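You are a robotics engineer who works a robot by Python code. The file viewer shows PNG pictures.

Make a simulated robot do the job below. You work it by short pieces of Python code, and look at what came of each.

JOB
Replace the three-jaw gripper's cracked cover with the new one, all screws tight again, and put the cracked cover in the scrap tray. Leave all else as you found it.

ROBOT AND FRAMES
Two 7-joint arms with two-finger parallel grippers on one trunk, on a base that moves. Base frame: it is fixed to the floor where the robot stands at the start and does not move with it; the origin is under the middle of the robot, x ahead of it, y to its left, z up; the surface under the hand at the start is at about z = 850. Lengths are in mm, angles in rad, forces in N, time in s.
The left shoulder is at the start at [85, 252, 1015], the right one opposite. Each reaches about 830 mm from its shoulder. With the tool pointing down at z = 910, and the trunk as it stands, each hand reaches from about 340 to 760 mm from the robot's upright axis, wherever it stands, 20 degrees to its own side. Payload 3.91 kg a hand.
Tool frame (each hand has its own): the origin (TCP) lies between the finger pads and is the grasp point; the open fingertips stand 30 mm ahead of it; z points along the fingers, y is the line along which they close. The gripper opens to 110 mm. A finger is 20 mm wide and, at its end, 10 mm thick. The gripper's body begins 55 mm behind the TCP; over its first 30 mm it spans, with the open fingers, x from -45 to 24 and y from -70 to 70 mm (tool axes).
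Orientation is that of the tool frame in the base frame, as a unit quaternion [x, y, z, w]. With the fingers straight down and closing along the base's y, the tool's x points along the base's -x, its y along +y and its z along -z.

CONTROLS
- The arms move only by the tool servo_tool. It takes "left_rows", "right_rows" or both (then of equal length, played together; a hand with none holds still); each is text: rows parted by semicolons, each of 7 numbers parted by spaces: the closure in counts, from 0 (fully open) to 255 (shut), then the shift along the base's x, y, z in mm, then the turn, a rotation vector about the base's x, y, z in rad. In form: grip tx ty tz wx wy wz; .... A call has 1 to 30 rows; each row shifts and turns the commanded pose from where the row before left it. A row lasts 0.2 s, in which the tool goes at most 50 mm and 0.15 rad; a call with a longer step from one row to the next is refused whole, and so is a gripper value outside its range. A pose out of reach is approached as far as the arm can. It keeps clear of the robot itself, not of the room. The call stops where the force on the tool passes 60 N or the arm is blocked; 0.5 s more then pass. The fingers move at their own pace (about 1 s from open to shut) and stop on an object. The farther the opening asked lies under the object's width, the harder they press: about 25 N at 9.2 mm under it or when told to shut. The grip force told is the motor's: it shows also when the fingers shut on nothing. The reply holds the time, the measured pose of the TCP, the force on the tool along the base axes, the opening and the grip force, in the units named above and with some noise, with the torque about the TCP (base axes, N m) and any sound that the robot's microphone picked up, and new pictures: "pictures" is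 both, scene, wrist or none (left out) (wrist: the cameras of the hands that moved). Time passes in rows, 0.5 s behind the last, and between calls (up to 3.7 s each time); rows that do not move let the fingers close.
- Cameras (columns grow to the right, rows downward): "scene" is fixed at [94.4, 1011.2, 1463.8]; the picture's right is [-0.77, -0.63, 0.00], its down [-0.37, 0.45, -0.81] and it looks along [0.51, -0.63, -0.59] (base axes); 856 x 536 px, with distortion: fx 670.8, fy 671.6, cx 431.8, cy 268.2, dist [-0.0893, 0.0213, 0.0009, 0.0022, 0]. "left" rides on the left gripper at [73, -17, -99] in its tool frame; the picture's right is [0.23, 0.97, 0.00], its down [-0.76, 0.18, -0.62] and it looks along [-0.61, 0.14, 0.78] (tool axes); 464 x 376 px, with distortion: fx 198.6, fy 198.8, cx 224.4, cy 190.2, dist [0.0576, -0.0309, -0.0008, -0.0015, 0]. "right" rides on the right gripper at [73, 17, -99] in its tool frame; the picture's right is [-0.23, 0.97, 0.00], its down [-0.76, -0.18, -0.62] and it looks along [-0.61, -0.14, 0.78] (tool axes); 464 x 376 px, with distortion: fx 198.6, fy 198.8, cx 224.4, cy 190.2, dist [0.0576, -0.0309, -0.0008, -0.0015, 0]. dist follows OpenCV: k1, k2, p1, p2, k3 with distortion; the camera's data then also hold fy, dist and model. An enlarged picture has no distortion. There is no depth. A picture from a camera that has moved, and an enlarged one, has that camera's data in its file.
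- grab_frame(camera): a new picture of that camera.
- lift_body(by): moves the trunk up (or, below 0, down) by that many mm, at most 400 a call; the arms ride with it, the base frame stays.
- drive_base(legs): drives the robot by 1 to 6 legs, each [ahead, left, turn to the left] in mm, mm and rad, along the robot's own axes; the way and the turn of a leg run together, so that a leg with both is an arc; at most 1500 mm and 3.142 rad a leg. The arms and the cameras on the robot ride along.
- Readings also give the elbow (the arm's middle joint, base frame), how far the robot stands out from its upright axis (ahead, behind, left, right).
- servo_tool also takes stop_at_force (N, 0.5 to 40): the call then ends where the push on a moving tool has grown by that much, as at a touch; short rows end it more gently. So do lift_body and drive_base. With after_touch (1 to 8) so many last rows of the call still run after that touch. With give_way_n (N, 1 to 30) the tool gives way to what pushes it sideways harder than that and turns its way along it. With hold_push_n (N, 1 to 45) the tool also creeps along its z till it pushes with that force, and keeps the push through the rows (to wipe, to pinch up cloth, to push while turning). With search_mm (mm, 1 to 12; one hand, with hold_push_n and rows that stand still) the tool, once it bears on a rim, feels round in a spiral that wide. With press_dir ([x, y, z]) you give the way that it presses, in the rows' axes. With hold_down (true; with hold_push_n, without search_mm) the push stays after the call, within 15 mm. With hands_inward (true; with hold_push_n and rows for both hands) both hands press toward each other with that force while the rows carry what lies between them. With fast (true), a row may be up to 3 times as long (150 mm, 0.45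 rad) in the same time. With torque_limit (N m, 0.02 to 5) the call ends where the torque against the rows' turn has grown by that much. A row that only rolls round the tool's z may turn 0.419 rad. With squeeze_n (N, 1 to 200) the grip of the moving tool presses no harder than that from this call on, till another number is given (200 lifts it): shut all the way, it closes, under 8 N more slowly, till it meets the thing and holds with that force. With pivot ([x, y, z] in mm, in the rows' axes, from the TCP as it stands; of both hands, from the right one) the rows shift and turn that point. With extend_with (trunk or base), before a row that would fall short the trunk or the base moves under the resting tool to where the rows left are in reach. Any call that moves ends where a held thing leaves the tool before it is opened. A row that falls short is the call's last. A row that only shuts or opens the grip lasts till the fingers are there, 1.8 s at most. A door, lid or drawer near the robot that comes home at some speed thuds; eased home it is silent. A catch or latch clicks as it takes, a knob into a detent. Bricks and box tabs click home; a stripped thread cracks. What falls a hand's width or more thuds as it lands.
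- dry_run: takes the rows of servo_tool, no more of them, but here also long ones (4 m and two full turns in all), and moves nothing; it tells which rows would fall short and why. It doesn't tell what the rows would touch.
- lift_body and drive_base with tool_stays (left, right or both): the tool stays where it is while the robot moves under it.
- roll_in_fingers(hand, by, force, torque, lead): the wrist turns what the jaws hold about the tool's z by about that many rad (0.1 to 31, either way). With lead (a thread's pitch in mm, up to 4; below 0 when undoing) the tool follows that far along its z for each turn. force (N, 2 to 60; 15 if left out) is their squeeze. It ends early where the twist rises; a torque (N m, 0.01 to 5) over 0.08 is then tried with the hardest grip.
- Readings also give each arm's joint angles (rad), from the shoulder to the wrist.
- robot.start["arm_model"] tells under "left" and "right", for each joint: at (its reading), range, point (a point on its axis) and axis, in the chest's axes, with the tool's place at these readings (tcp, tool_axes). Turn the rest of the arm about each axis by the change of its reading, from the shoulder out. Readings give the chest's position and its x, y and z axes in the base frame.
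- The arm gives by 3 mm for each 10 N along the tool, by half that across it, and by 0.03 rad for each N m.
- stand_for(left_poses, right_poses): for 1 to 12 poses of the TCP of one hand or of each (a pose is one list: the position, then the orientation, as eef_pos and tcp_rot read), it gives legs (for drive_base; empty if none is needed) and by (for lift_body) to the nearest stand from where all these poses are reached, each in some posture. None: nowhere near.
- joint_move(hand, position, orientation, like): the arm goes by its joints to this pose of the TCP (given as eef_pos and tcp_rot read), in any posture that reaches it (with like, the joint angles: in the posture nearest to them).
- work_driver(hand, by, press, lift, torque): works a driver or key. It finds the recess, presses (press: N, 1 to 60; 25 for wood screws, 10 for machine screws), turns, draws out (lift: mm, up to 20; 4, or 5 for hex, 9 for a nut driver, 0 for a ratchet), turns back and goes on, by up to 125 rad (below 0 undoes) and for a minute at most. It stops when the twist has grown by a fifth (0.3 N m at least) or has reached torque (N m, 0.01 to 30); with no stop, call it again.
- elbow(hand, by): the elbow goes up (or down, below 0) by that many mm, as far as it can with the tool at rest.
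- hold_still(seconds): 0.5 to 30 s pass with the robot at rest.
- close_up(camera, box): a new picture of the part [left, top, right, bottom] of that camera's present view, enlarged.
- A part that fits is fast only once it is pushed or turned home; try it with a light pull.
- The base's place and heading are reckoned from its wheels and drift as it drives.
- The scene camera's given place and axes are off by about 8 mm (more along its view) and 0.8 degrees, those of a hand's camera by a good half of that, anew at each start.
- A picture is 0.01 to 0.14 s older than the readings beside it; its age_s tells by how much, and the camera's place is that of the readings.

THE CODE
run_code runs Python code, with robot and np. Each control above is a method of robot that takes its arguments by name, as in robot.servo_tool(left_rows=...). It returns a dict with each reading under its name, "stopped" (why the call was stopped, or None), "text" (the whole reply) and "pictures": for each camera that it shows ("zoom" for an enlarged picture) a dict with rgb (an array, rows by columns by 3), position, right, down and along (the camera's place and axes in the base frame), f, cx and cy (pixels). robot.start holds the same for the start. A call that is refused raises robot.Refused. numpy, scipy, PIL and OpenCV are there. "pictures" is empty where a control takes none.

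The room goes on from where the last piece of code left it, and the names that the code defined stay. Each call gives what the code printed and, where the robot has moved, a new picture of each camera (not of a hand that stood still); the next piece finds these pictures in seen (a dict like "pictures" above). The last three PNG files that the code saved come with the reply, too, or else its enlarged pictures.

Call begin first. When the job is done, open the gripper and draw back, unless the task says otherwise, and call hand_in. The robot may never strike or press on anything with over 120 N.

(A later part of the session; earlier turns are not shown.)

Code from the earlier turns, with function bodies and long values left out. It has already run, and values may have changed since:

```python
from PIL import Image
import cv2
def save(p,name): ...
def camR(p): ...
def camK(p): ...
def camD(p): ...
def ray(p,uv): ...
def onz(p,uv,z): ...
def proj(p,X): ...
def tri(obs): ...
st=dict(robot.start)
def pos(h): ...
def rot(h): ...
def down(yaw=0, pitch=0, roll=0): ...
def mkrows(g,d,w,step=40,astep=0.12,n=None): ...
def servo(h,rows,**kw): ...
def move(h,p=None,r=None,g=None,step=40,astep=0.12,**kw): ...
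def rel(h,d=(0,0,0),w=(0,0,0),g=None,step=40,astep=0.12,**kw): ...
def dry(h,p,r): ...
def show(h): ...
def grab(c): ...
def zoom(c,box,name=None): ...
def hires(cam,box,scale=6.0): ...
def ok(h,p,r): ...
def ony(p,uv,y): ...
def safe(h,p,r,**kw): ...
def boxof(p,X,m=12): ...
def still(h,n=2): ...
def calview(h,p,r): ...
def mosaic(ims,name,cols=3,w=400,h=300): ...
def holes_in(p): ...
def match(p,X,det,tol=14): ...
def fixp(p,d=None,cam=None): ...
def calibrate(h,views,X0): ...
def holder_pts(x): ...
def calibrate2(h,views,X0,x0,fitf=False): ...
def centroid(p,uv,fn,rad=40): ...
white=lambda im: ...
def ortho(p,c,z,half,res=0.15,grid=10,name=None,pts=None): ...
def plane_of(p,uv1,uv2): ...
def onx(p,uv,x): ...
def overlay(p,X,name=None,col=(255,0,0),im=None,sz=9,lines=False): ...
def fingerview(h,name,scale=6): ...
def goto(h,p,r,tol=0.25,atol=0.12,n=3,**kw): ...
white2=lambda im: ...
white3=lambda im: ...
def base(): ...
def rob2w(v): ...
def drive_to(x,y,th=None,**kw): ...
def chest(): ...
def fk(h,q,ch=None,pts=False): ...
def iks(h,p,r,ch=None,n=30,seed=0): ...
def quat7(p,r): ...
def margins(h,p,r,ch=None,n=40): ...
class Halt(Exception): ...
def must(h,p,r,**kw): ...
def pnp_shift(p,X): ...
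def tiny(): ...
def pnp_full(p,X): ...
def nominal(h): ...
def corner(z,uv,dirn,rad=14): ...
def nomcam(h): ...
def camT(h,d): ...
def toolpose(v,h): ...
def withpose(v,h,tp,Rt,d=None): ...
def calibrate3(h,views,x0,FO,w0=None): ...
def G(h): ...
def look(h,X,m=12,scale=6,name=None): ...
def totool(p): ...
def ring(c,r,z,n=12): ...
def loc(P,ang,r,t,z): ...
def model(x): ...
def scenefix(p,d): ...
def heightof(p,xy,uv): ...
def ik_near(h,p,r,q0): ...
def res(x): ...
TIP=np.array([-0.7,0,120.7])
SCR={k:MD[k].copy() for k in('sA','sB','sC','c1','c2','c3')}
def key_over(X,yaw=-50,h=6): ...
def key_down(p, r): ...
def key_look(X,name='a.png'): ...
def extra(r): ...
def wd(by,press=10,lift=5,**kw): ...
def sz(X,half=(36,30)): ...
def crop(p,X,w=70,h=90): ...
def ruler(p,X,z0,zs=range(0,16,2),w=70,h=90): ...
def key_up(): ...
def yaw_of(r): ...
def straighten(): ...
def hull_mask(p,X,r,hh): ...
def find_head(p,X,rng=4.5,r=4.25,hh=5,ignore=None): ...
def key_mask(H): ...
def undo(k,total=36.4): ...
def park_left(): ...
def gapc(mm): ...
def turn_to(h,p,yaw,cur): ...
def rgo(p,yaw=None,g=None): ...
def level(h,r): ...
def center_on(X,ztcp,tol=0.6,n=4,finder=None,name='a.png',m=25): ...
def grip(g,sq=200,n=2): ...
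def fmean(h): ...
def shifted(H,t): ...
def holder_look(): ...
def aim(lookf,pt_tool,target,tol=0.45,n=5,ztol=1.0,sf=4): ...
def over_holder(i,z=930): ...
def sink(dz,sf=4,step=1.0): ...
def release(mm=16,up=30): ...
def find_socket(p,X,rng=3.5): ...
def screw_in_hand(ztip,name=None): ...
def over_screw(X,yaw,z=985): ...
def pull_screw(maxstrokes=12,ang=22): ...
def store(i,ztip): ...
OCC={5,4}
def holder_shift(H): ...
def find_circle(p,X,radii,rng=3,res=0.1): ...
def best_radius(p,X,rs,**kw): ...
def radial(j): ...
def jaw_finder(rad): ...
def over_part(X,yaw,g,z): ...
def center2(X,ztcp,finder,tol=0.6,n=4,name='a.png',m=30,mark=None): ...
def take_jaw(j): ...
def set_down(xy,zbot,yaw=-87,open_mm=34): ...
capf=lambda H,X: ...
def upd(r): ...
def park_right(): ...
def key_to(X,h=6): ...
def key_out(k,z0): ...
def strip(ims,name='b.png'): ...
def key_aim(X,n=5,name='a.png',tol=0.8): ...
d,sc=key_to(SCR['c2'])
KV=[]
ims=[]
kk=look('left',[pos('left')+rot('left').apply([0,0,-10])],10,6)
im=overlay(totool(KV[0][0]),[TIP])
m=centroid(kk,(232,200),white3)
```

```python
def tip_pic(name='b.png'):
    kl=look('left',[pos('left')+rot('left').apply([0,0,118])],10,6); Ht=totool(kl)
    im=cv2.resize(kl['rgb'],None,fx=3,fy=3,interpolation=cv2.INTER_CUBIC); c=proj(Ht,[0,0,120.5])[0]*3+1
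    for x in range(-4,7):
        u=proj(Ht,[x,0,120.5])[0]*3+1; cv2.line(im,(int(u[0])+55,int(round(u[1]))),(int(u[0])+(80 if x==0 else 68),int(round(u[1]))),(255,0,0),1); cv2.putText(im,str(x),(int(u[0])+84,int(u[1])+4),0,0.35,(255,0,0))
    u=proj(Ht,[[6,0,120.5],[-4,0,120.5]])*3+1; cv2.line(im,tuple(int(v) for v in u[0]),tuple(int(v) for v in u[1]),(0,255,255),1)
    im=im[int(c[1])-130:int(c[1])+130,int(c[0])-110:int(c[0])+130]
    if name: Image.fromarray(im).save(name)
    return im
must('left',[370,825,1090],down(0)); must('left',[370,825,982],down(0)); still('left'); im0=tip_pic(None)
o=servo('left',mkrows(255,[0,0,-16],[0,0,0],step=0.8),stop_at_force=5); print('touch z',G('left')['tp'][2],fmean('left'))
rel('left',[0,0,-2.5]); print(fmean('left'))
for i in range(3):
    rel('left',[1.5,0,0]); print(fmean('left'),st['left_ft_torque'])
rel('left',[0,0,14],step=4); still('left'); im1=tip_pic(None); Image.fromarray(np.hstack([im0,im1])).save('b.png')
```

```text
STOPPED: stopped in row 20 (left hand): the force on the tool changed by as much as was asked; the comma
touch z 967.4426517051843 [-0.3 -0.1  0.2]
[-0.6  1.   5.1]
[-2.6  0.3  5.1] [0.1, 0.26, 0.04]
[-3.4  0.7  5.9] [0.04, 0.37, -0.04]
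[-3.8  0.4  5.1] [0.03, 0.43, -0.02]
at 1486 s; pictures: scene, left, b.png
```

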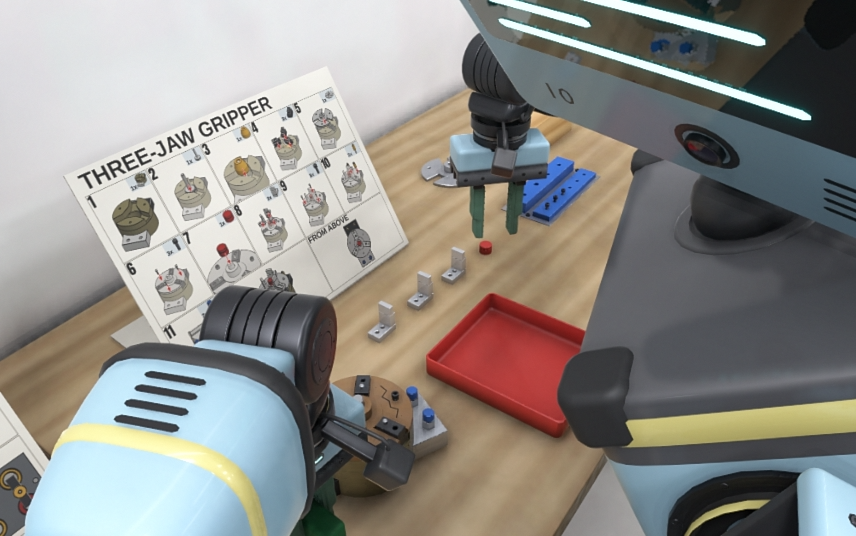

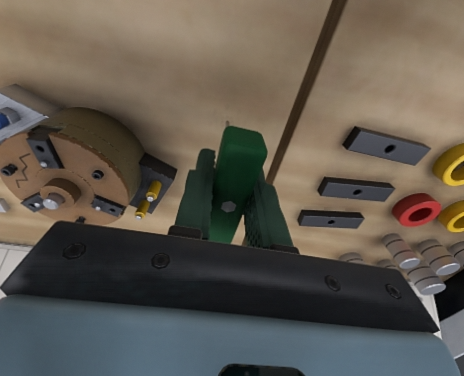

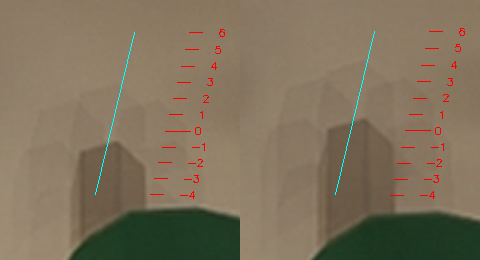

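```python
def key_nudge(dx):
    o=servo('left',mkrows(255,[0,0,-20],[0,0,0],step=0.8),stop_at_force=5); zt=G('left')['tp'][2]; print('touch z',zt)
    rel('left',[0,0,-2.5]); rel('left',[dx,0,0],step=1.5); print(fmean('left'))
    rel('left',[0,0,14],step=4); still('left'); return zt
key_nudge(3.8); im2=tip_pic(None); Image.fromarray(np.hstack([im1,im2])).save('b.png')
```

```text
STOPPED: stopped in row 18 (left hand): the force on the tool changed by as much as was asked; the comma
touch z 967.4459195640642
[-3.9  0.5  7.7]
at 1493 s; pictures: scene, left, b.png
```

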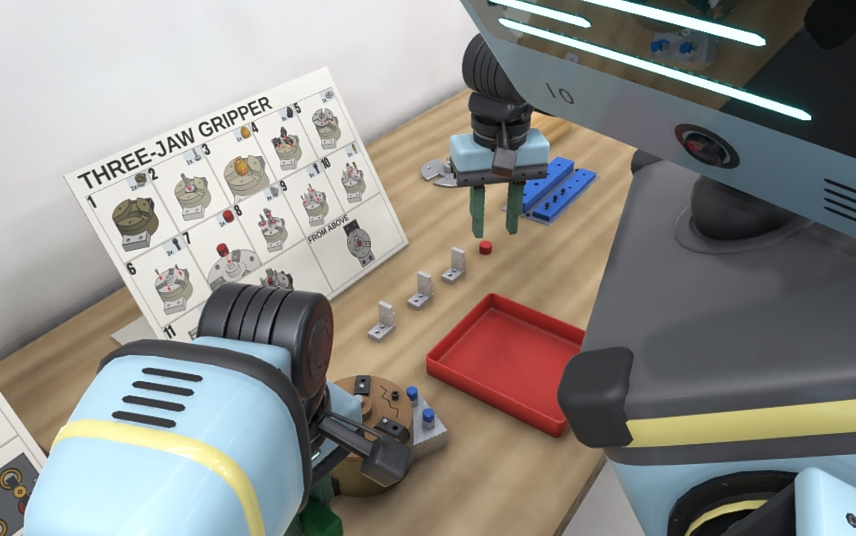

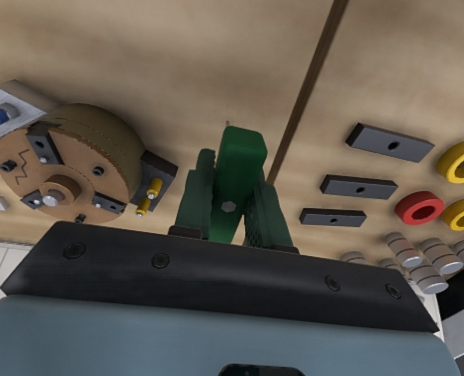

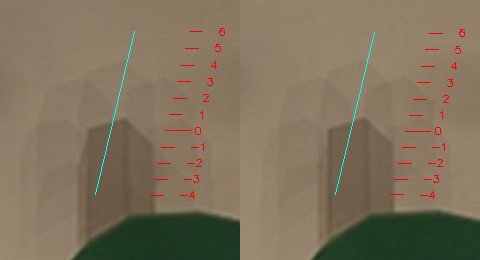

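```python
TIP=np.array([-1.2,0.7,119.0])
must('left',[370,825,1100],down(0))
def lean(): z=rot('left').apply([0,0,1]); return np.degrees(np.hypot(z[0],z[1]))
def undo(k,total,done=0):
    for i in range(7):
        r=wd(-(total-done)); t=abs(r.get('turned',0)); done+=t
        if total-done<1: break
        if r['stopped']: break
        if lean()>1.2:
            rel('left',[0,0,10],step=3); d,sc=key_to(SCR[k]+[0,0,0.8*done/2/np.pi])
    print('turns',done/2/np.pi); return done
d,sc=key_to(SCR['c2'])
if np.hypot(*d[:2])<1.3 and sc>0.3:
    undo('c2',30.8,0.9); im=key_out('c2',921.8); H=look('left',[SCR['c2']],22,6); strip([im,H['rgb'][100:280,160:300]])
```

```text
aim: offset [ 2.59 -0.3  -5.41] score 0.50
 aim: offset [ 0.55 -0.86 -5.63] score 0.45
 aim: offset [-0.26  0.   -5.86] score 0.43
STOPPED: the bit has found no recess
time_s: 1540.1 | turned: 0.0 | stopped: the bit has found no recess
 tip [430.55 717.03 921.91] lean [-0.07  1.62] F [0.1, 0.3, 4.4] T [0.05, 0.01, -0.02] q7 -0.225
turns 0.1432394487827058
at 1542 s; pictures: scene, left, a.png, b.png
```

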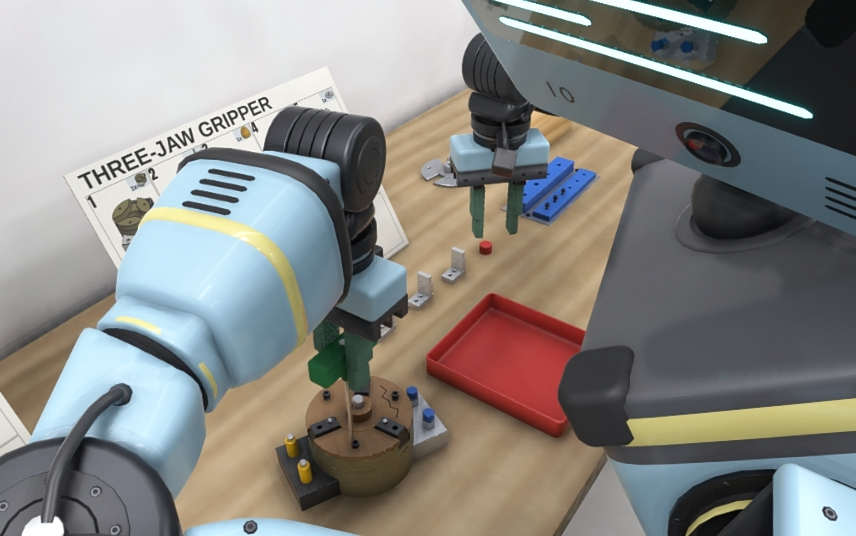

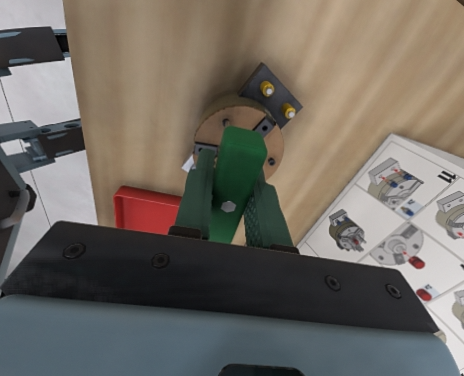

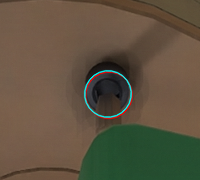

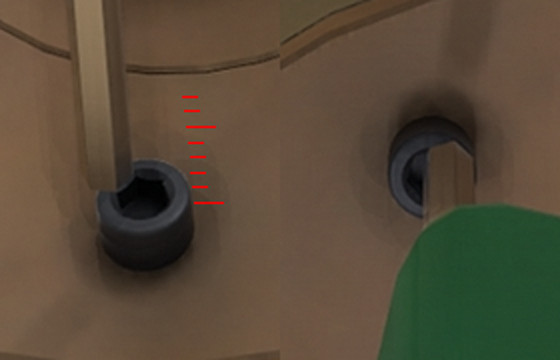

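```python
must('left',np.r_[pos('left')[:2],1075],down(-50)); still('left')
H=look('left',[SCR['c2']],22,6); Y,sc=find_head(H,SCR['c2'],ignore=key_mask(H)); print(Y,SCR['c2'],sc)
O=ortho(H,Y,Y[2],7,0.035,0,'a.png'); tip_pic('b.png'); show('left')
```

```text
[429.64 715.62 921.8 ] [428.3  714.95 921.8 ] 0.35210985
left pos [ 429.1  715.3 1074.1] rot err vs down [  0.    -0.24 -50.16] F [0.4, 0.3, -1.4] T [0.02, 0.01, -0.01] gap 21.6 gf 25.4 q [2.382, 0.415, -1.449, 1.895, 1.918, -1.705, 0.347]
at 1544 s; pictures: scene, left, a.png, b.png
```

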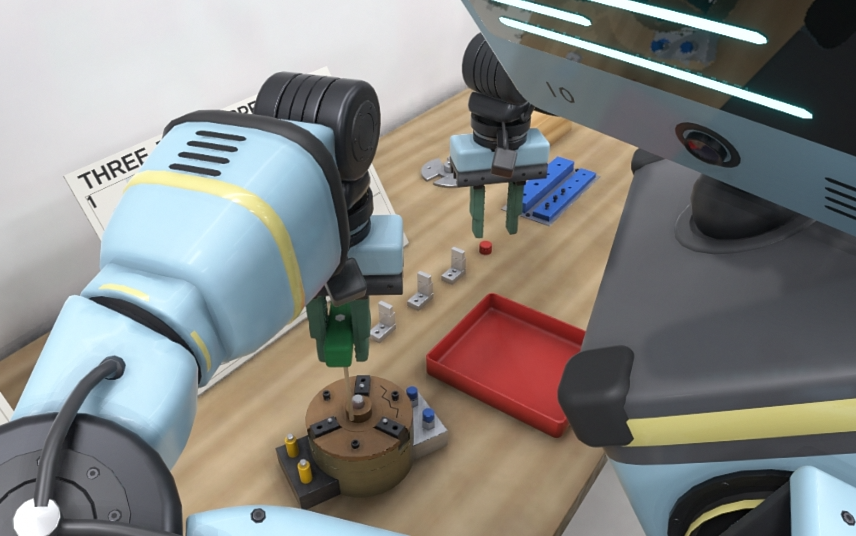

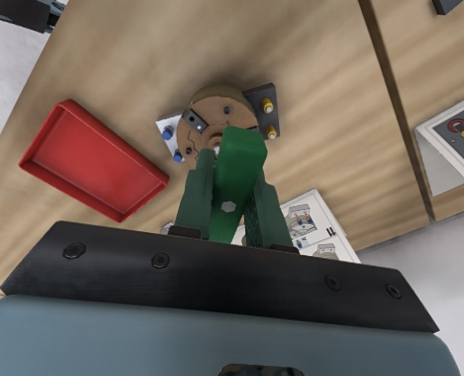

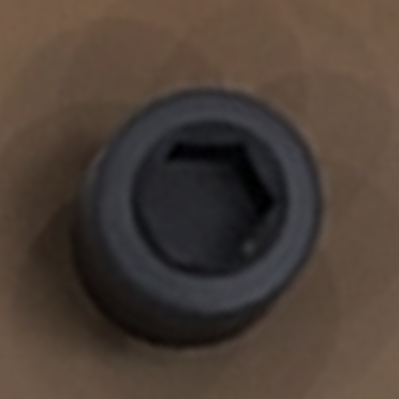

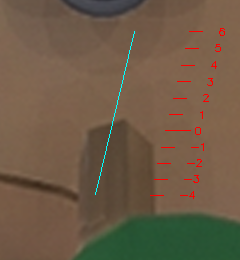

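```python
def hex_angle(p,Y):
    O=ortho(p,Y,Y[2]-0.5,4,0.04,0); v=cv2.GaussianBlur(np.log(O['clean'].astype(np.float32).sum(2)+20),(0,0),2.0)
    gx=cv2.Sobel(v,cv2.CV_32F,1,0);gy=cv2.Sobel(v,cv2.CV_32F,0,1); n=v.shape[0]; yy,xx=np.mgrid[:n,:n]-n/2; m=np.hypot(xx,yy)*0.04<2.3
    ang=np.arctan2(-gx,-gy); z=((gx**2+gy**2)*np.exp(6j*ang))[m].sum()/((gx**2+gy**2)[m].sum())
    return (np.degrees(np.angle(z))/6+30)%60,abs(z)   # world angle of a vertex
def find_top(p,X):
    Y,sc=find_circle(p,X,[2.7,3.9],rng=2.5); return Y,sc
Y2,sc=find_top(H,Y); print(Y2,sc,hex_angle(H,Y2))
def key_aim2(X,n=6,tol=0.45,name='a.png'):
    for i in range(n):
        H=look('left',[X,pos('left')+rot('left').apply(TIP)],22,6)
        Y,sc=find_head(H,X,ignore=key_mask(H)); Y,s2=find_top(H,Y); tip=H['tp']+H['tq'].apply(TIP); d=Y-tip
        print(' aim: offset',d,'score %.2f %.2f'%(sc,s2))
        if np.hypot(d[0],d[1])<tol or i==n-1: break
        rel('left',[d[0]*0.7,d[1]*0.7,0]); still('left')
    im=H['rgb'].copy(); overlay(H,ring(tip,4.25,X[2],24),im=im,lines=True); overlay(H,ring(Y,4.25,X[2],24),im=im,col=(0,255,255),lines=True)
    if name: Image.fromarray(im[90:270,130:330]).resize((400,360)).save(name)
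    return d,sc
r=down(-27); must('left',pos('left'),r); key_down(Y2+[0,0,8]-r.apply(TIP),r); d,sc=key_aim2(np.r_[Y2[:2],921.9])
o=servo('left',mkrows(255,[0,0,-14],[0,0,0],step=0.8),stop_at_force=5); g=G('left'); print('tip',g['tp']+g['tq'].apply(TIP),fmean('left'))
strip([ruler(sz(SCR['c2']),SCR['c2'],921.8)])
```

```text
[429.64 715.32 921.8 ] 0.85421145 (np.float32(27.917404), np.float32(0.5977327))
 aim: offset [-0.09 -0.02 -8.17] score 0.44 0.54
STOPPED: stopped in row 13 (left hand): the force on the tool changed by as much as was asked; the comma
tip [430.02 714.91 921.64] [-0.6  0.4 -0.3]
at 1551 s; pictures: scene, left, a.png, b.png
```

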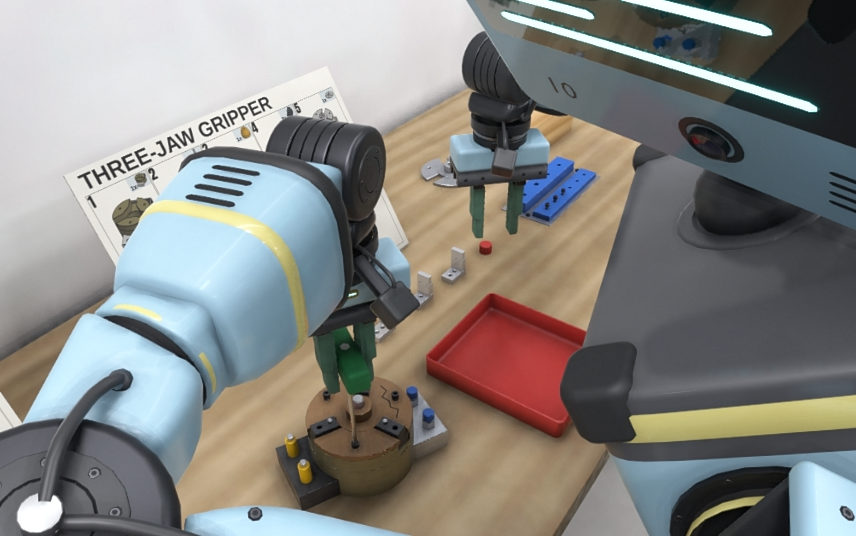

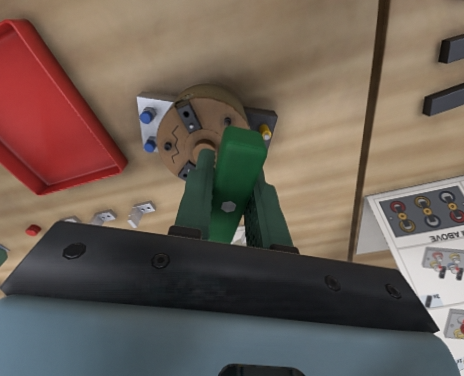

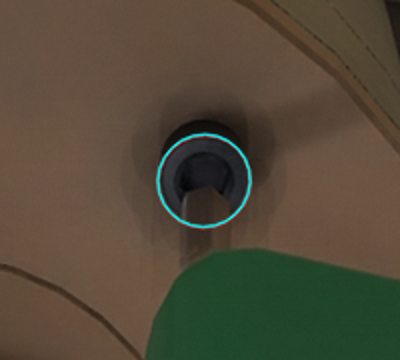

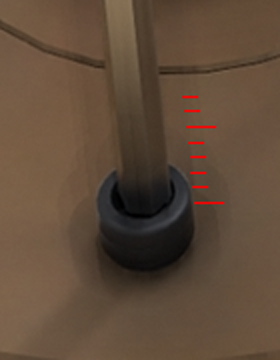

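```python
def ktip(): g=G('left'); return g['tp']+g['tq'].apply(TIP)
def kturn(a,push=6,astep=0.06,**kw):
    o=servo('left',mkrows(255,[0,0,0],[0,0,a],astep=astep),hold_push_n=push,pivot=rot('left').apply(TIP).tolist(),**kw)
    print('  turn %.2f'%a,'tip',ktip(),'F',st['left_wrist_force'],'T',st['left_ft_torque'],extra(o)); return o
kturn(-0.2); kturn(0.2);kturn(0.25)
strip([ruler(sz(SCR['c2']),SCR['c2'],921.8)])
```

```text
turn -0.20 tip [430.62 714.21 920.11] F [-0.1, 0.5, 3.9] T [0.1, 0.09, 0.02] time_s: 1552.1
  turn 0.20 tip [429.97 714.84 919.74] F [-0.5, 2.1, 4.4] T [0.13, 0.09, 0.03] time_s: 1553.3
  turn 0.25 tip [429.34 715.57 919.34] F [-1.0, 1.1, 4.5] T [0.14, 0.04, 0.03] time_s: 1554.7
at 1555 s; pictures: scene, left, b.png
```

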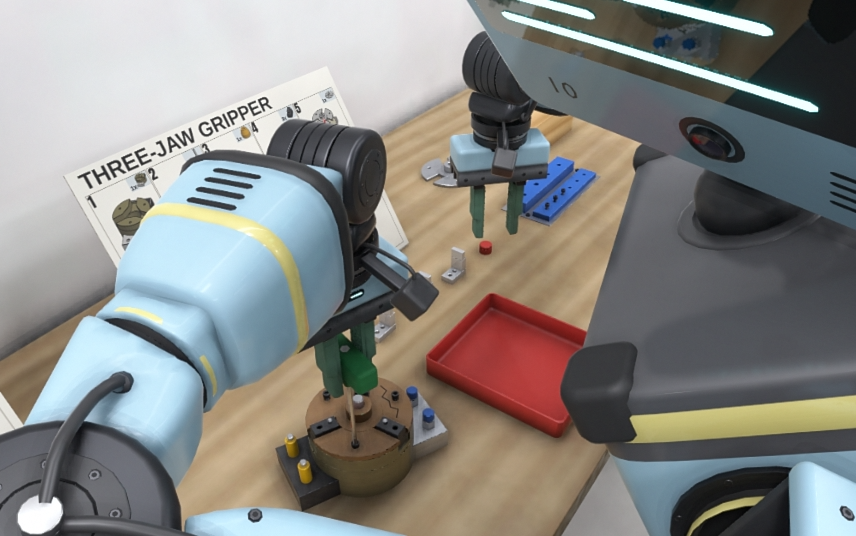

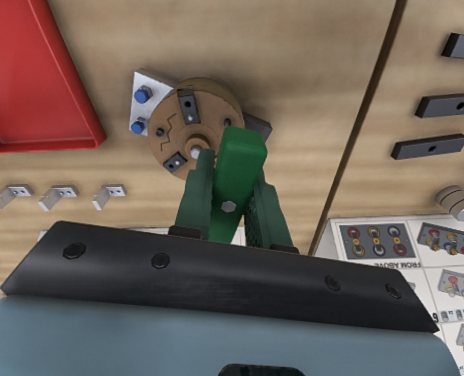

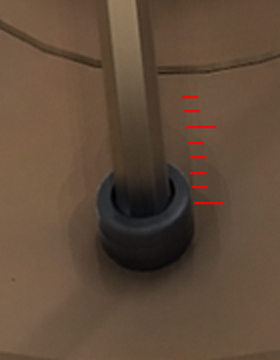

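```python
done=undo('c2',30.8,1.1); strip([ruler(sz(SCR['c2']),SCR['c2'],921.8)])
```

```text
STOPPED: the bit has found no recess
time_s: 1617.4 | turned: 0.0 | stopped: the bit has found no recess
 tip [435.46 716.02 916.92] lean [1.34 0.95] F [0.5, 0.1, -0.5] T [0.01, 0.02, 0.01] q7 -1.045
turns 0.17507043740108488
at 1617 s; pictures: scene, left, b.png
```

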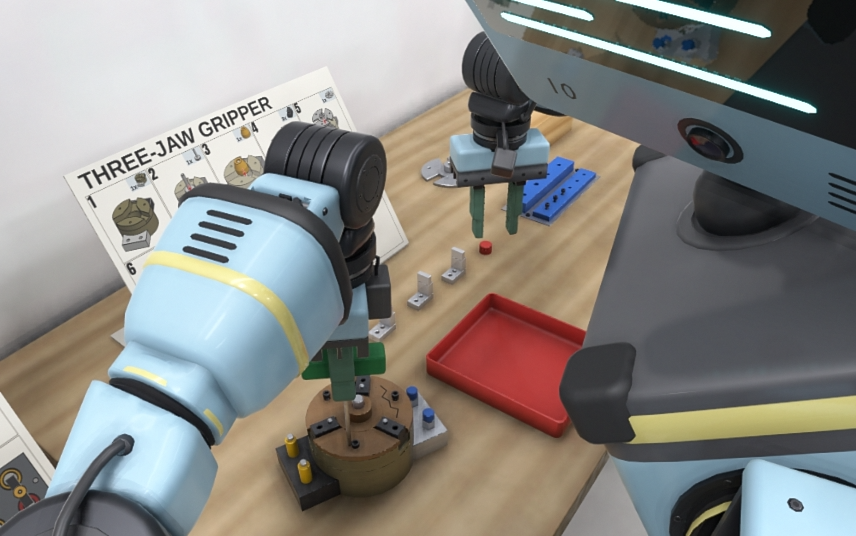

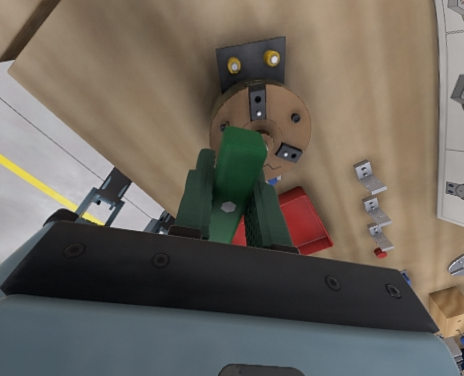

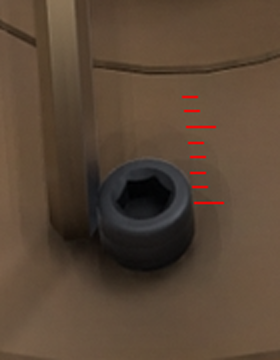

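```python
rel('left',[0,0,25],step=5); 
def lyaw():
    # unwrapped yaw of the left hand, from joint 7 (about yaw = -68 + 57.3*q7 near the assembly)
    y=yaw_of(rot('left')); est=-68+57.3*st['left_joint angles'][6]; return y+360*round((est-y)/360)
def lturn_to(yaw,p=None):
    """free-air turn about the key tip to an unwrapped yaw, levelled"""
    cur=lyaw(); n=int(np.ceil(abs(yaw-cur)/100)) or 1
    tip=ktip() if p is None else np.array(p)
    for i in range(1,n+1):
        r=down(cur+(yaw-cur)*i/n); move('left',tip-r.apply(TIP),r,astep=0.145)
    still('left')
lturn_to(-50,np.r_[SCR['c2'][:2]+[1.3,0.4],945]); print(lyaw(),st['left_joint angles'])
H=look('left',[SCR['c2']],22,6); Y,sc=find_head(H,SCR['c2'],ignore=key_mask(H)); Y,s2=find_top(H,Y); ha=hex_angle(H,Y); print(Y,ha)
O=ortho(H,Y,Y[2],7,0.05,0,'a.png'); tip_pic('b.png')
for y in (-200,-215,85,100): print(y,dry('left',pos('left'),down(y)) if abs(y+50)<170 else '')
```

```text
-50.05438183926205 [2.375, 0.431, -1.496, 1.929, 1.902, -1.656, 0.349]
[430.35 714.41 921.8 ] (np.float32(51.114563), np.float32(0.6664815))
-200 every row is in reach
-215 every row is in reach
85 every row is in reach
100 every row is in reach
at 1622 s; pictures: scene, left, a.png, b.png
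```

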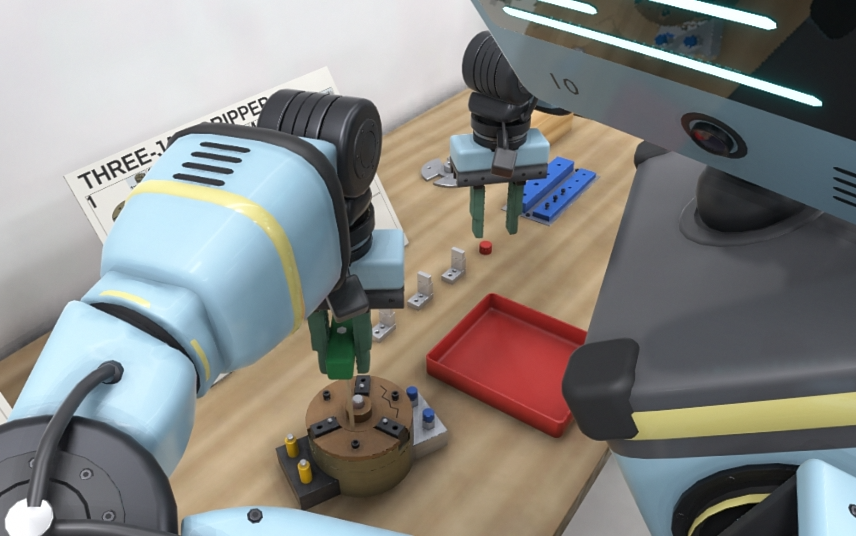

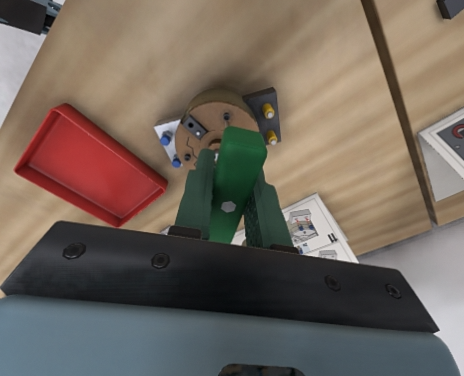

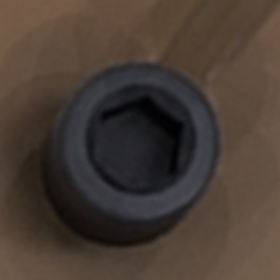

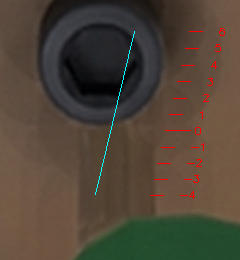

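```python
def kview(X):
    H=look('left',[X,pos('left')+rot('left').apply(TIP)],22,6); Y,sc=find_head(H,X,ignore=key_mask(H)); Y,s2=find_top(H,Y); return H,Y,hex_angle(H,Y),sc
def kin(X,sign,span=None):
    """hover, read the hexagon, turn to the stroke's start, aim and sink the key in; X = head top"""
    X=np.array(X,float)
    ystart=-185 if sign>0 else 62
    if span is not None: ystart=-62-sign*span/2
    lturn_to(ystart,X+[0,0,21]); H,Y,(ha,q),sc=kview(X)
    y0=ha+60*round((ystart-ha)/60); r=down(y0); print(' head',Y,'hex %.1f (%.2f) score %.2f start yaw %.0f'%(ha,q,sc,y0))
    if sc<0.2: raise Halt('no head seen')
    rel('left',Y+[0,0,7]-r.apply(TIP)-H['tp'],(r*H['tq'].inv()).as_rotvec(),step=6); still('left')
    d,sc=key_aim2(np.r_[Y[:2],X[2]],name=None)
    if np.hypot(*d[:2])>1.0: raise Halt('aim')
    servo('left',mkrows(255,[0,0,-13],[0,0,0],step=0.8),stop_at_force=4)
    for a in (0,-0.15*sign,0.3*sign,0.3*sign,0.3*sign):
        o=servo('left',mkrows(255,[0,0,0],[0,0,a],n=4),hold_push_n=7,pivot=rot('left').apply(TIP).tolist()); depth=X[2]-ktip()[2]; print('  depth %.1f'%depth)
        if depth>1.7: break
    else: raise Halt('not in')
    if depth>5: raise Halt('too deep')
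    return ha
def kstroke(sign,amax=None,push=7,tl=0.5):
    y=lyaw(); a=np.radians((92-y) if sign>0 else (y+215))
    if amax is not None: a=min(a,amax)
    done=0;stop=None
    while a-done>0.01:
        b=min(a-done,1.75); y1=lyaw()
        o=servo('left',mkrows(255,[0,0,0],[0,0,sign*b],astep=0.125),hold_push_n=push,pivot=rot('left').apply(TIP).tolist(),torque_limit=tl)
        done+=abs(np.radians(lyaw()-y1)); print('   turned %.2f'%done,'tip',ktip(),'F',st['left_wrist_force'],'T',st['left_ft_torque'])
        if o['stopped']: stop=o['stopped']; break
        if abs(np.radians(lyaw()-y1))<b-0.15: break
        if a-done<0.1: break
    return done,stop
def kout(): rel('left',[0,0,10],step=2)
XC2=np.r_[Y[:2],922.0]
ha=kin(XC2,+1); a,stp=kstroke(+1,tl=2.0); kout(); still('left')
H,Y,hb,sc=kview(XC2+[0,0,a/2/np.pi*0.8]); print(hb,(ha+np.degrees(a))%60,lyaw()%60); strip([ruler(sz(SCR['c2']),SCR['c2'],921.8)])
```

```text
head [428.68 714.34 922.  ] hex 51.0 (0.57) score 0.39 start yaw -189
 aim: offset [ 0.05  0.34 -8.74] score 0.40 0.43
STOPPED: stopped in row 16 (left hand): the force on the tool changed by as much as was asked; the comma
  depth 2.7
   turned 1.74 tip [428.92 714.47 919.03] F [2.3, -0.6, 6.6] T [-0.02, -0.09, -0.01]
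   turned 3.49 tip [429.9  714.71 919.84] F [0.9, 2.1, 4.2] T [0.19, -0.11, -0.03]
   turned 4.90 tip [428.8  714.66 919.81] F [-0.5, 2.0, 7.3] T [0.23, 0.04, -0.02]
(np.float32(38.955196), np.float32(0.82397527)) 31.56584898182348 31.94495422696758
at 1644 s; pictures: scene, left, b.png
```

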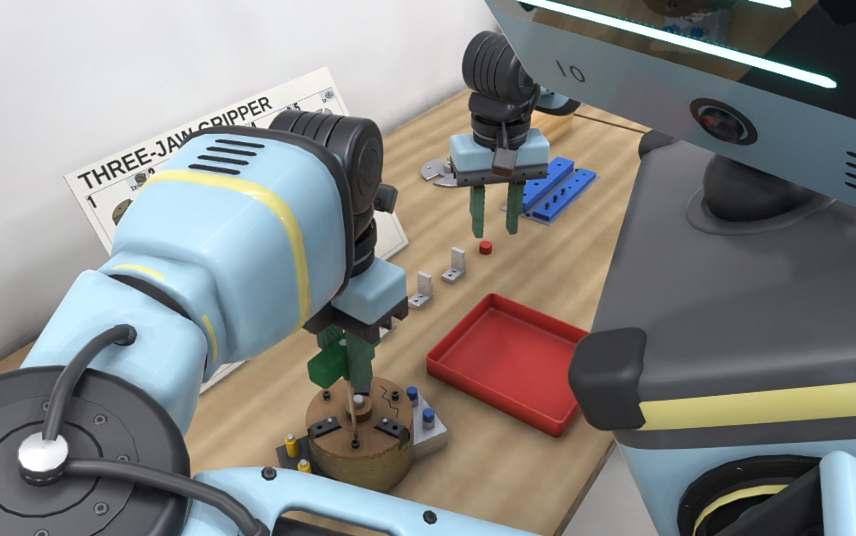

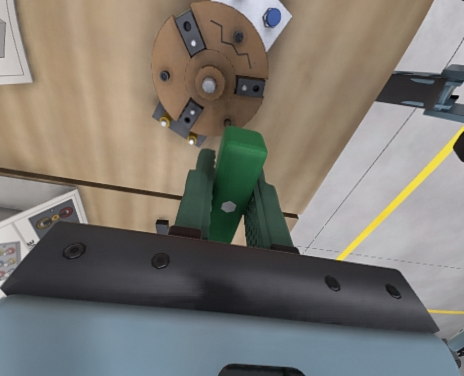

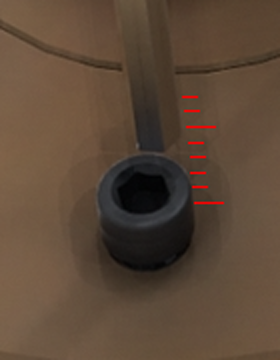

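```python
import io,contextlib
def quiet(f,*a,**k):
    buf=io.StringIO()
    try:
        with contextlib.redirect_stdout(buf): return f(*a,**k)
    except Exception:
        print(buf.getvalue()[-1500:]); raise
    finally:
        for l in buf.getvalue().split('\n'):
            if '>>' in l: print(l)
done=6.0; ims=[]
while done<30:
    Xh=XC2+[0,0,min(3.7,done/2/np.pi*0.8)]
    quiet(kin,Xh,+1); a,stp=quiet(kstroke,+1,amax=30.8-done,tl=2.0); done+=a; print(done/2/np.pi,stp,ktip()); kout()
    ims.append(ruler(sz(SCR['c2']),SCR['c2'],921.8))
    if stp: break
Image.fromarray(np.hstack(ims)).save('b.png')
```

```text
1.8201383036077057 None [429.31 715.07 919.61]
2.6490135484709936 None [430.47 715.56 921.72]
 head [429.63 714.49 924.12] hex 30.0 (0.63) score 0.36 start yaw -210
 aim: offset [ 0.23  0.17 -7.01] score 0.39 0.48
STOPPED: stopped in row 13 (left hand): the force on the tool changed by as much as was asked; the comma
  depth -0.1
  depth 0.1
  depth 0.2
  depth 0.1
  depth 0.4

Traceback (most recent call last):
  File "code98", line 15, in <module>
    quiet(kin,Xh,+1); a,stp=quiet(kstroke,+1,amax=30.8-done,tl=2.0); done+=a; print(done/2/np.pi,stp,ktip()); kout()
    ~~~~~^^^^^^^^^^^
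  File "code98", line 6, in quiet
    with contextlib.redirect_stdout(buf): return f(*a,**k)
                                                 ~^^^^^^^^
  File "code97", line 19, in kin
    else: raise Halt('not in')
          ^^^^^^^^^^^^^^^^^^^^
Halt: not in
at 1722 s; pictures: scene, left, 1432_zoom.png, 1438_zoom.png, 1442_zoom.png
```

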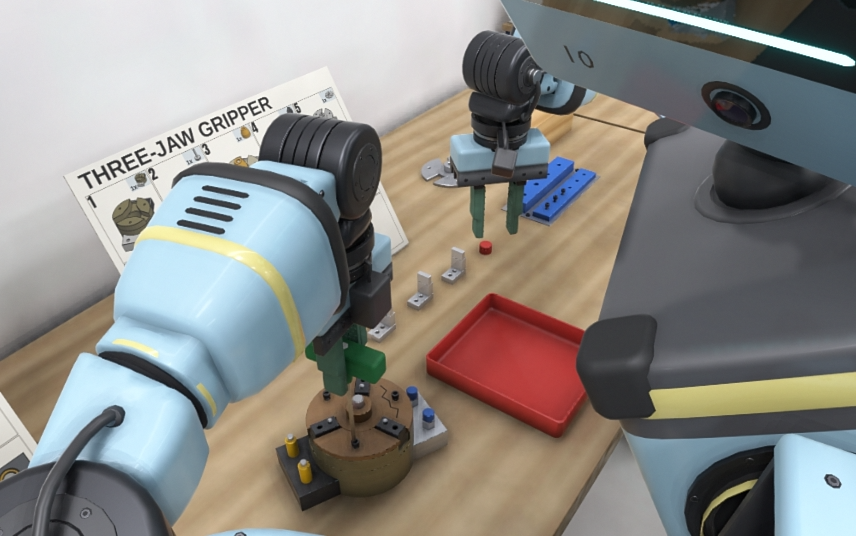

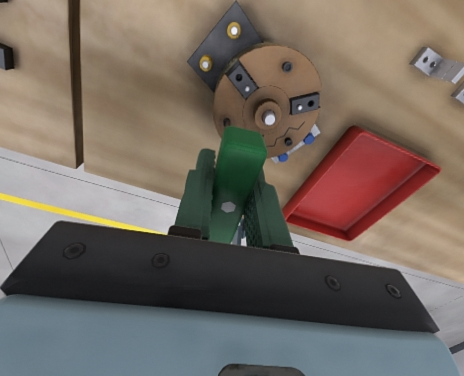

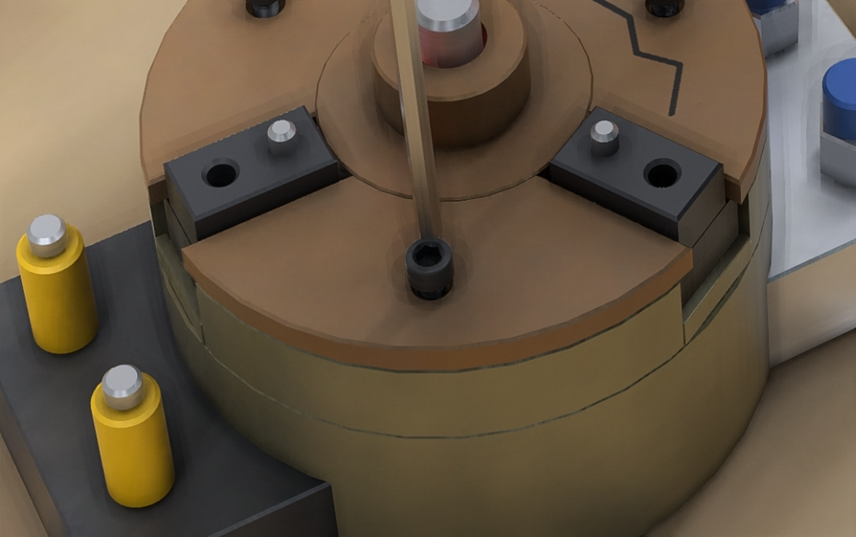

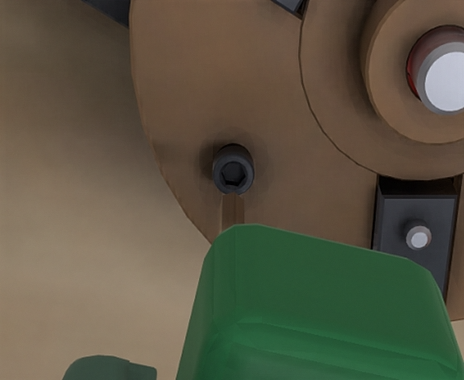

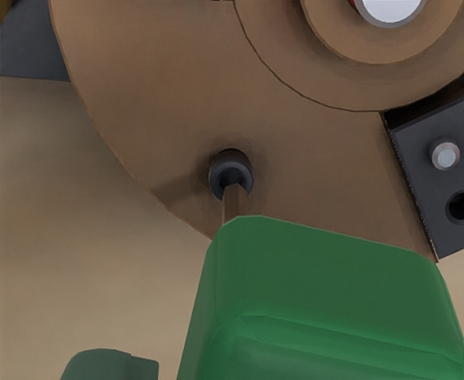

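```python
Xh=XC2+[0,0,2.1]
H,Y,hb,sc=kview(Xh); print('off',Y-(H['tp']+H['tq'].apply(TIP)),hb,lyaw()%60)
o=servo('left',['255 0 0 0 0 0 0']*3,hold_push_n=8,search_mm=2); print(extra(o)); print(Xh[2]-ktip()[2])
strip([ruler(sz(SCR['c2']),SCR['c2'],921.8)])
```

```text
off [-1.13  0.41  0.37] (np.float32(17.895004), np.float32(0.4808843)) 12.629656115584567
time_s: 1738.6
-0.5863904194346787
at 1739 s; pictures: scene, b.png
```

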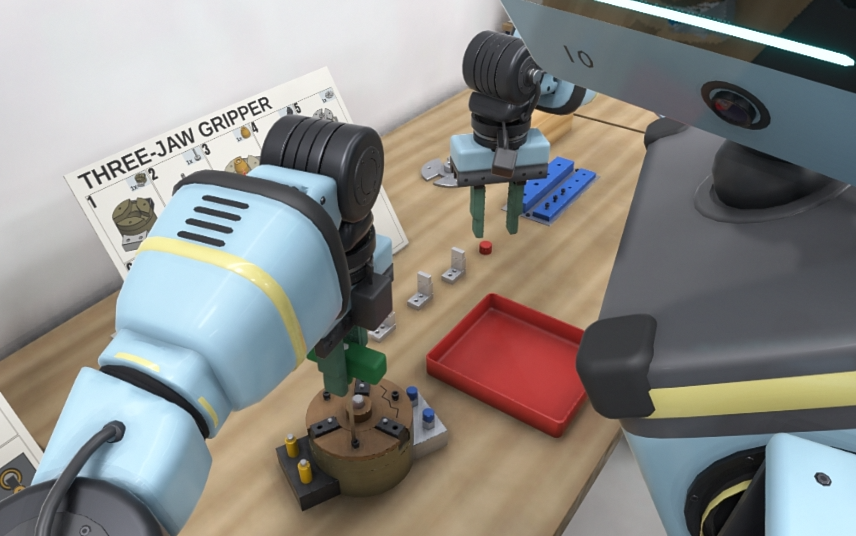

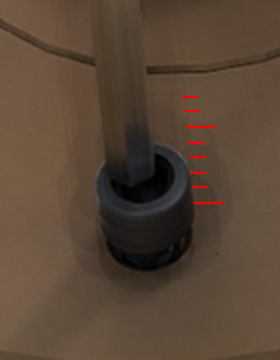

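```python
def kin(X,sign,span=None,tries=5):
    X=np.array(X,float)
    ystart=-180 if sign>0 else 60
    if span is not None: ystart=-62-sign*span/2
    lturn_to(ystart,X+[0,0,21]); H,Y,(ha,q),sc=kview(X)
    y0=ha-3+60*round((ystart-ha+3)/60); r=down(y0); print(' head',Y,'hex %.1f (%.2f) score %.2f start yaw %.0f'%(ha,q,sc,y0))
    if sc<0.2: raise Halt('no head seen')
    rel('left',Y+[0,0,4]-r.apply(TIP)-H['tp'],(r*H['tq'].inv()).as_rotvec(),step=6); still('left')
    for t in range(tries):
        d,sc=key_aim2(np.r_[Y[:2],X[2]],name=None)
        if np.hypot(*d[:2])>1.5: raise Halt('aim')
        servo('left',mkrows(255,[0,0,-10],[0,0,0],step=0.8),stop_at_force=4)
        for a in (0,0.12*sign):
            o=servo('left',mkrows(255,[0,0,0],[0,0,a],n=4),hold_push_n=7,pivot=rot('left').apply(TIP).tolist()); depth=X[2]-ktip()[2]; print('  depth %.1f'%depth)
            if depth>1.7: break
        if depth>5.5: raise Halt('too deep')
        if depth>1.7: return t
        rel('left',[0,0,6],step=2); still('left')
        H,Y,(ha,q),sc=kview(np.r_[Y[:2],X[2]]); e=((ha-3-lyaw()+30)%60)-30; print('  retry, hex off',e)
        if abs(e)>5: servo('left',mkrows(255,[0,0,0],[0,0,np.radians(e)]),pivot=rot('left').apply(TIP).tolist())
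    raise Halt('not in')
kout(); done+=0.75; ims=[]
while done<30:
    Xh=XC2+[0,0,min(3.7,done/2/np.pi*0.8)]
    t=quiet(kin,Xh,+1); a,stp=quiet(kstroke,+1,amax=30.8-done,tl=2.0); done+=a; print(t,done/2/np.pi,stp,ktip()); kout()
    ims.append(ruler(sz(SCR['c2']),SCR['c2'],921.8)); Image.fromarray(np.hstack(ims)).save('b.png')
    if stp: break
```

```text
0 3.5038993899260937 None [429.52 714.99 921.59]
0 4.176022172517627 None [429.78 715.8  921.97]
0 4.8630433221482825 None [429.74 715.46 922.07]
at 1814 s; pictures: scene, left, b.png
```

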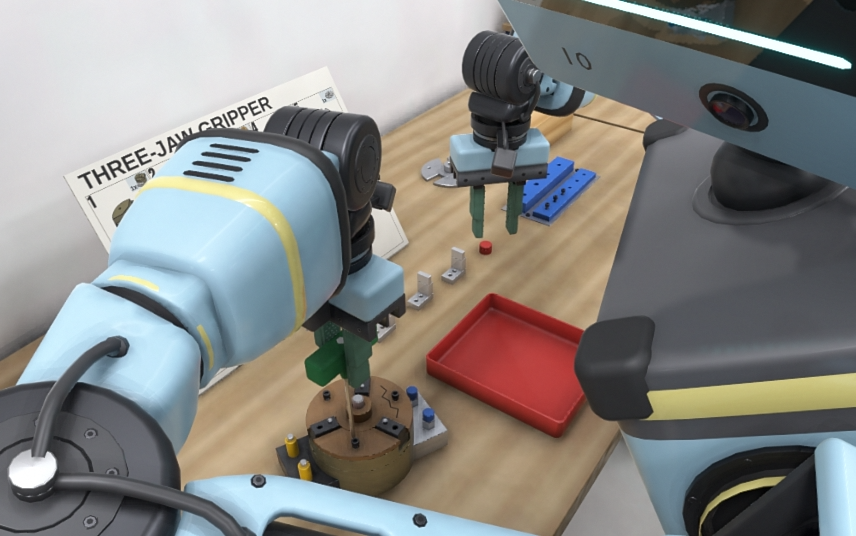

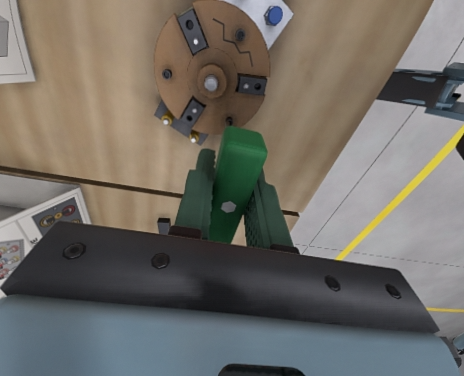

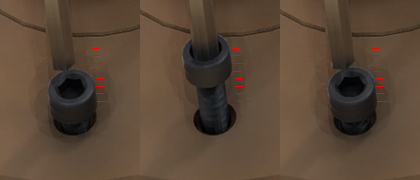

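```python
lturn_to(-50,np.r_[XC2[:2],985]); park_left()
X=SCR['c2']+[0.8,0.3,3.7]
rgo([470,560,1015],-60); over_screw(X,-87,975)
H,Y,d=center2(X,949.5,find_socket,tol=0.7,mark=lambda Y:ring(Y,4.25,Y[2],24),m=22)
zhead=H['tp'][2]-X[2]
pull_screw(); rgo([440,590,1000],-40); still('right'); g2=G('right')
Hs=look('right',[pos('right')+rot('right').apply([0,0,35])],25,6); Ht=totool(Hs); im=Hs['rgb'].copy()
for L in (10,12,16): overlay(Ht,ring([0,0],2.5,zhead+5+L-0.6,20),im=im,lines=True,col=(255,0,0) if L!=12 else (0,255,255))
overlay(Ht,ring([0,0],4.25,zhead+0.4,20),im=im,lines=True)
Zs=sz(g2['tp']+[0,0,-35]); im2=overlay(Zs,g2['tp']+g2['tq'].apply([[0,6,zhead+z] for z in(0,5,15,17,21)]),sz=5)
Image.fromarray(np.hstack([cv2.resize(im[100:300,150:310],None,fx=2,fy=2),cv2.resize(im2[160:360,350:510],None,fx=2,fy=2)])).save('b.png')
```

```text
off [ -1.75   0.6  -26.3 ] score 1.05
 off [-0.01  0.88  0.53] score 0.96
 off [-0.01  0.78  0.48] score 0.97
 off [-0.29 -1.17 -0.17] score 0.97
  gap 6.9
STOPPED: stopped in row 3 (right hand): the force on the tool changed by as much as was asked; the comma
  still held, stroke 0 [ 0.4 -0.6  0.4] [430.5 714.3 950. ]
  gap 7.1
at 1845 s; pictures: scene, right, left, a.png, b.png
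```

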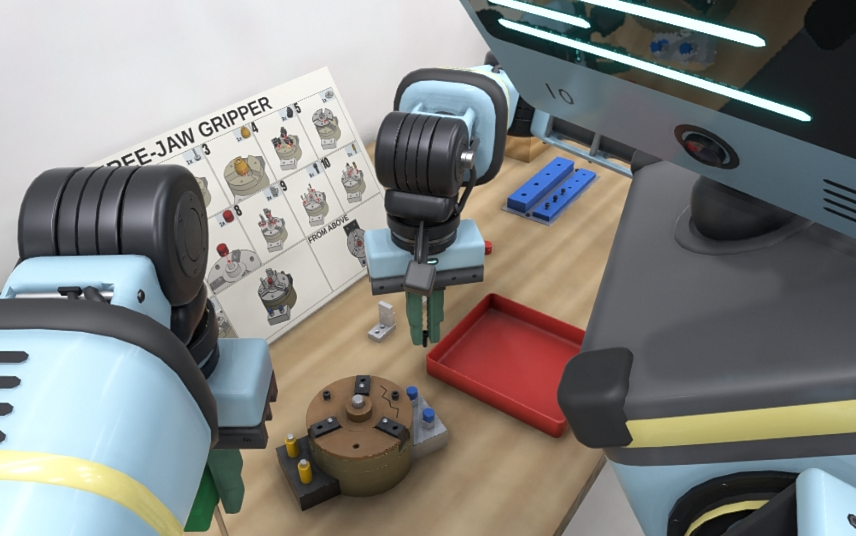

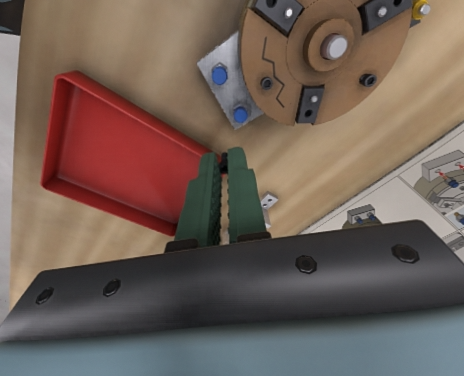

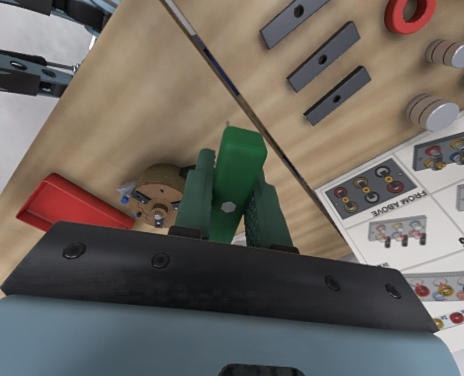

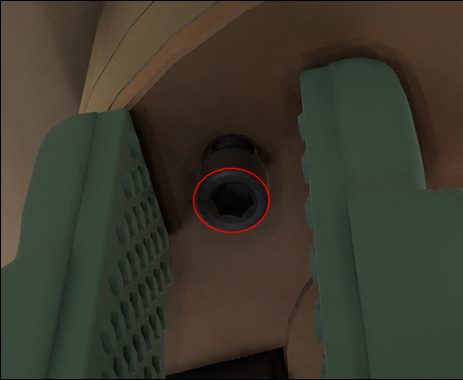

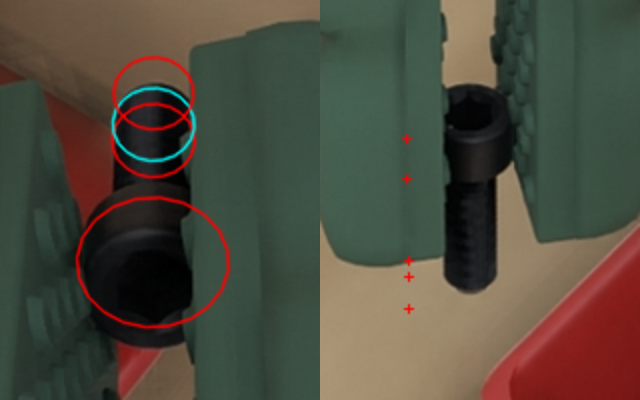

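```python
store(2,zhead+21); OCC.add(2)
def fetch_cover_screw(k,i):
    X=SCR[k]+[0,0,3.7]
    rgo(np.r_[pos('right')[:2],1000]); rgo([500,400,1015],-87); over_screw(X,-87,975)
    H,Y,d=center2(X,949.5,find_socket,tol=0.7,n=5,mark=lambda Y:ring(Y,4.25,Y[2],24),m=22,name='c.png')
    if np.hypot(*d[:2])>1.5: raise Halt('not centred')
    zt=H['tp'][2]-X[2]+21; pull_screw(); store(i,zt); OCC.add(i)
fetch_cover_screw('c1',1)
```

```text
in hand: tip x -1.79, head x -1.3830150753768846
  holder reg [-0.32 -0.02 -0.24] [2, 6, 7, 8] 0.29
  off [  0.28   2.78 -16.77]
  holder reg [ 0.4   0.04 -0.33] [6, 7, 8] 0.36
  off [-0.71  1.09  0.51]
  holder reg [-0.03 -1.17 -0.15] [6, 7, 8] 0.60
  off [-0.84 -0.36  0.41]
  holder reg [ 0.05 -0.01 -0.97] [6, 7, 8] 0.52
  off [-0.24 -1.21  0.42]
  holder reg [-0.21 -0.64 -0.5 ] [6, 7, 8] 0.47
  off [-0.15  0.27 -0.46]
  sank 15.3 of 15.5 F [ 1.  -0.7 -0.8] tcp [561.13  28.05 895.91]
  tip z 850.7432657777308
 off [  1.22   0.49 -24.47] score 0.94
 off [ 0.01 -0.61 -1.12] score 0.81
  gap 7.6
  gap 7.5
  in hand: tip x -1.72, head x -1.2222110552763823
  holder reg [ 0.28 -0.47 -0.27] [1, 6, 7] 0.39
  off [  0.48   2.13 -18.31]
  holder reg [ 0.66 -0.08 -0.59] [6, 7, 8] 0.51
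  off [-0.2  -0.23 -0.4 ]
  sank 15.4 of 15.5 F [ 0.2 -1.8  1.5] tcp [562.31  -0.95 896.8 ]
  tip z 850.6749389805844
at 1898 s; pictures: scene, right, c.png, a.png, b.png
```

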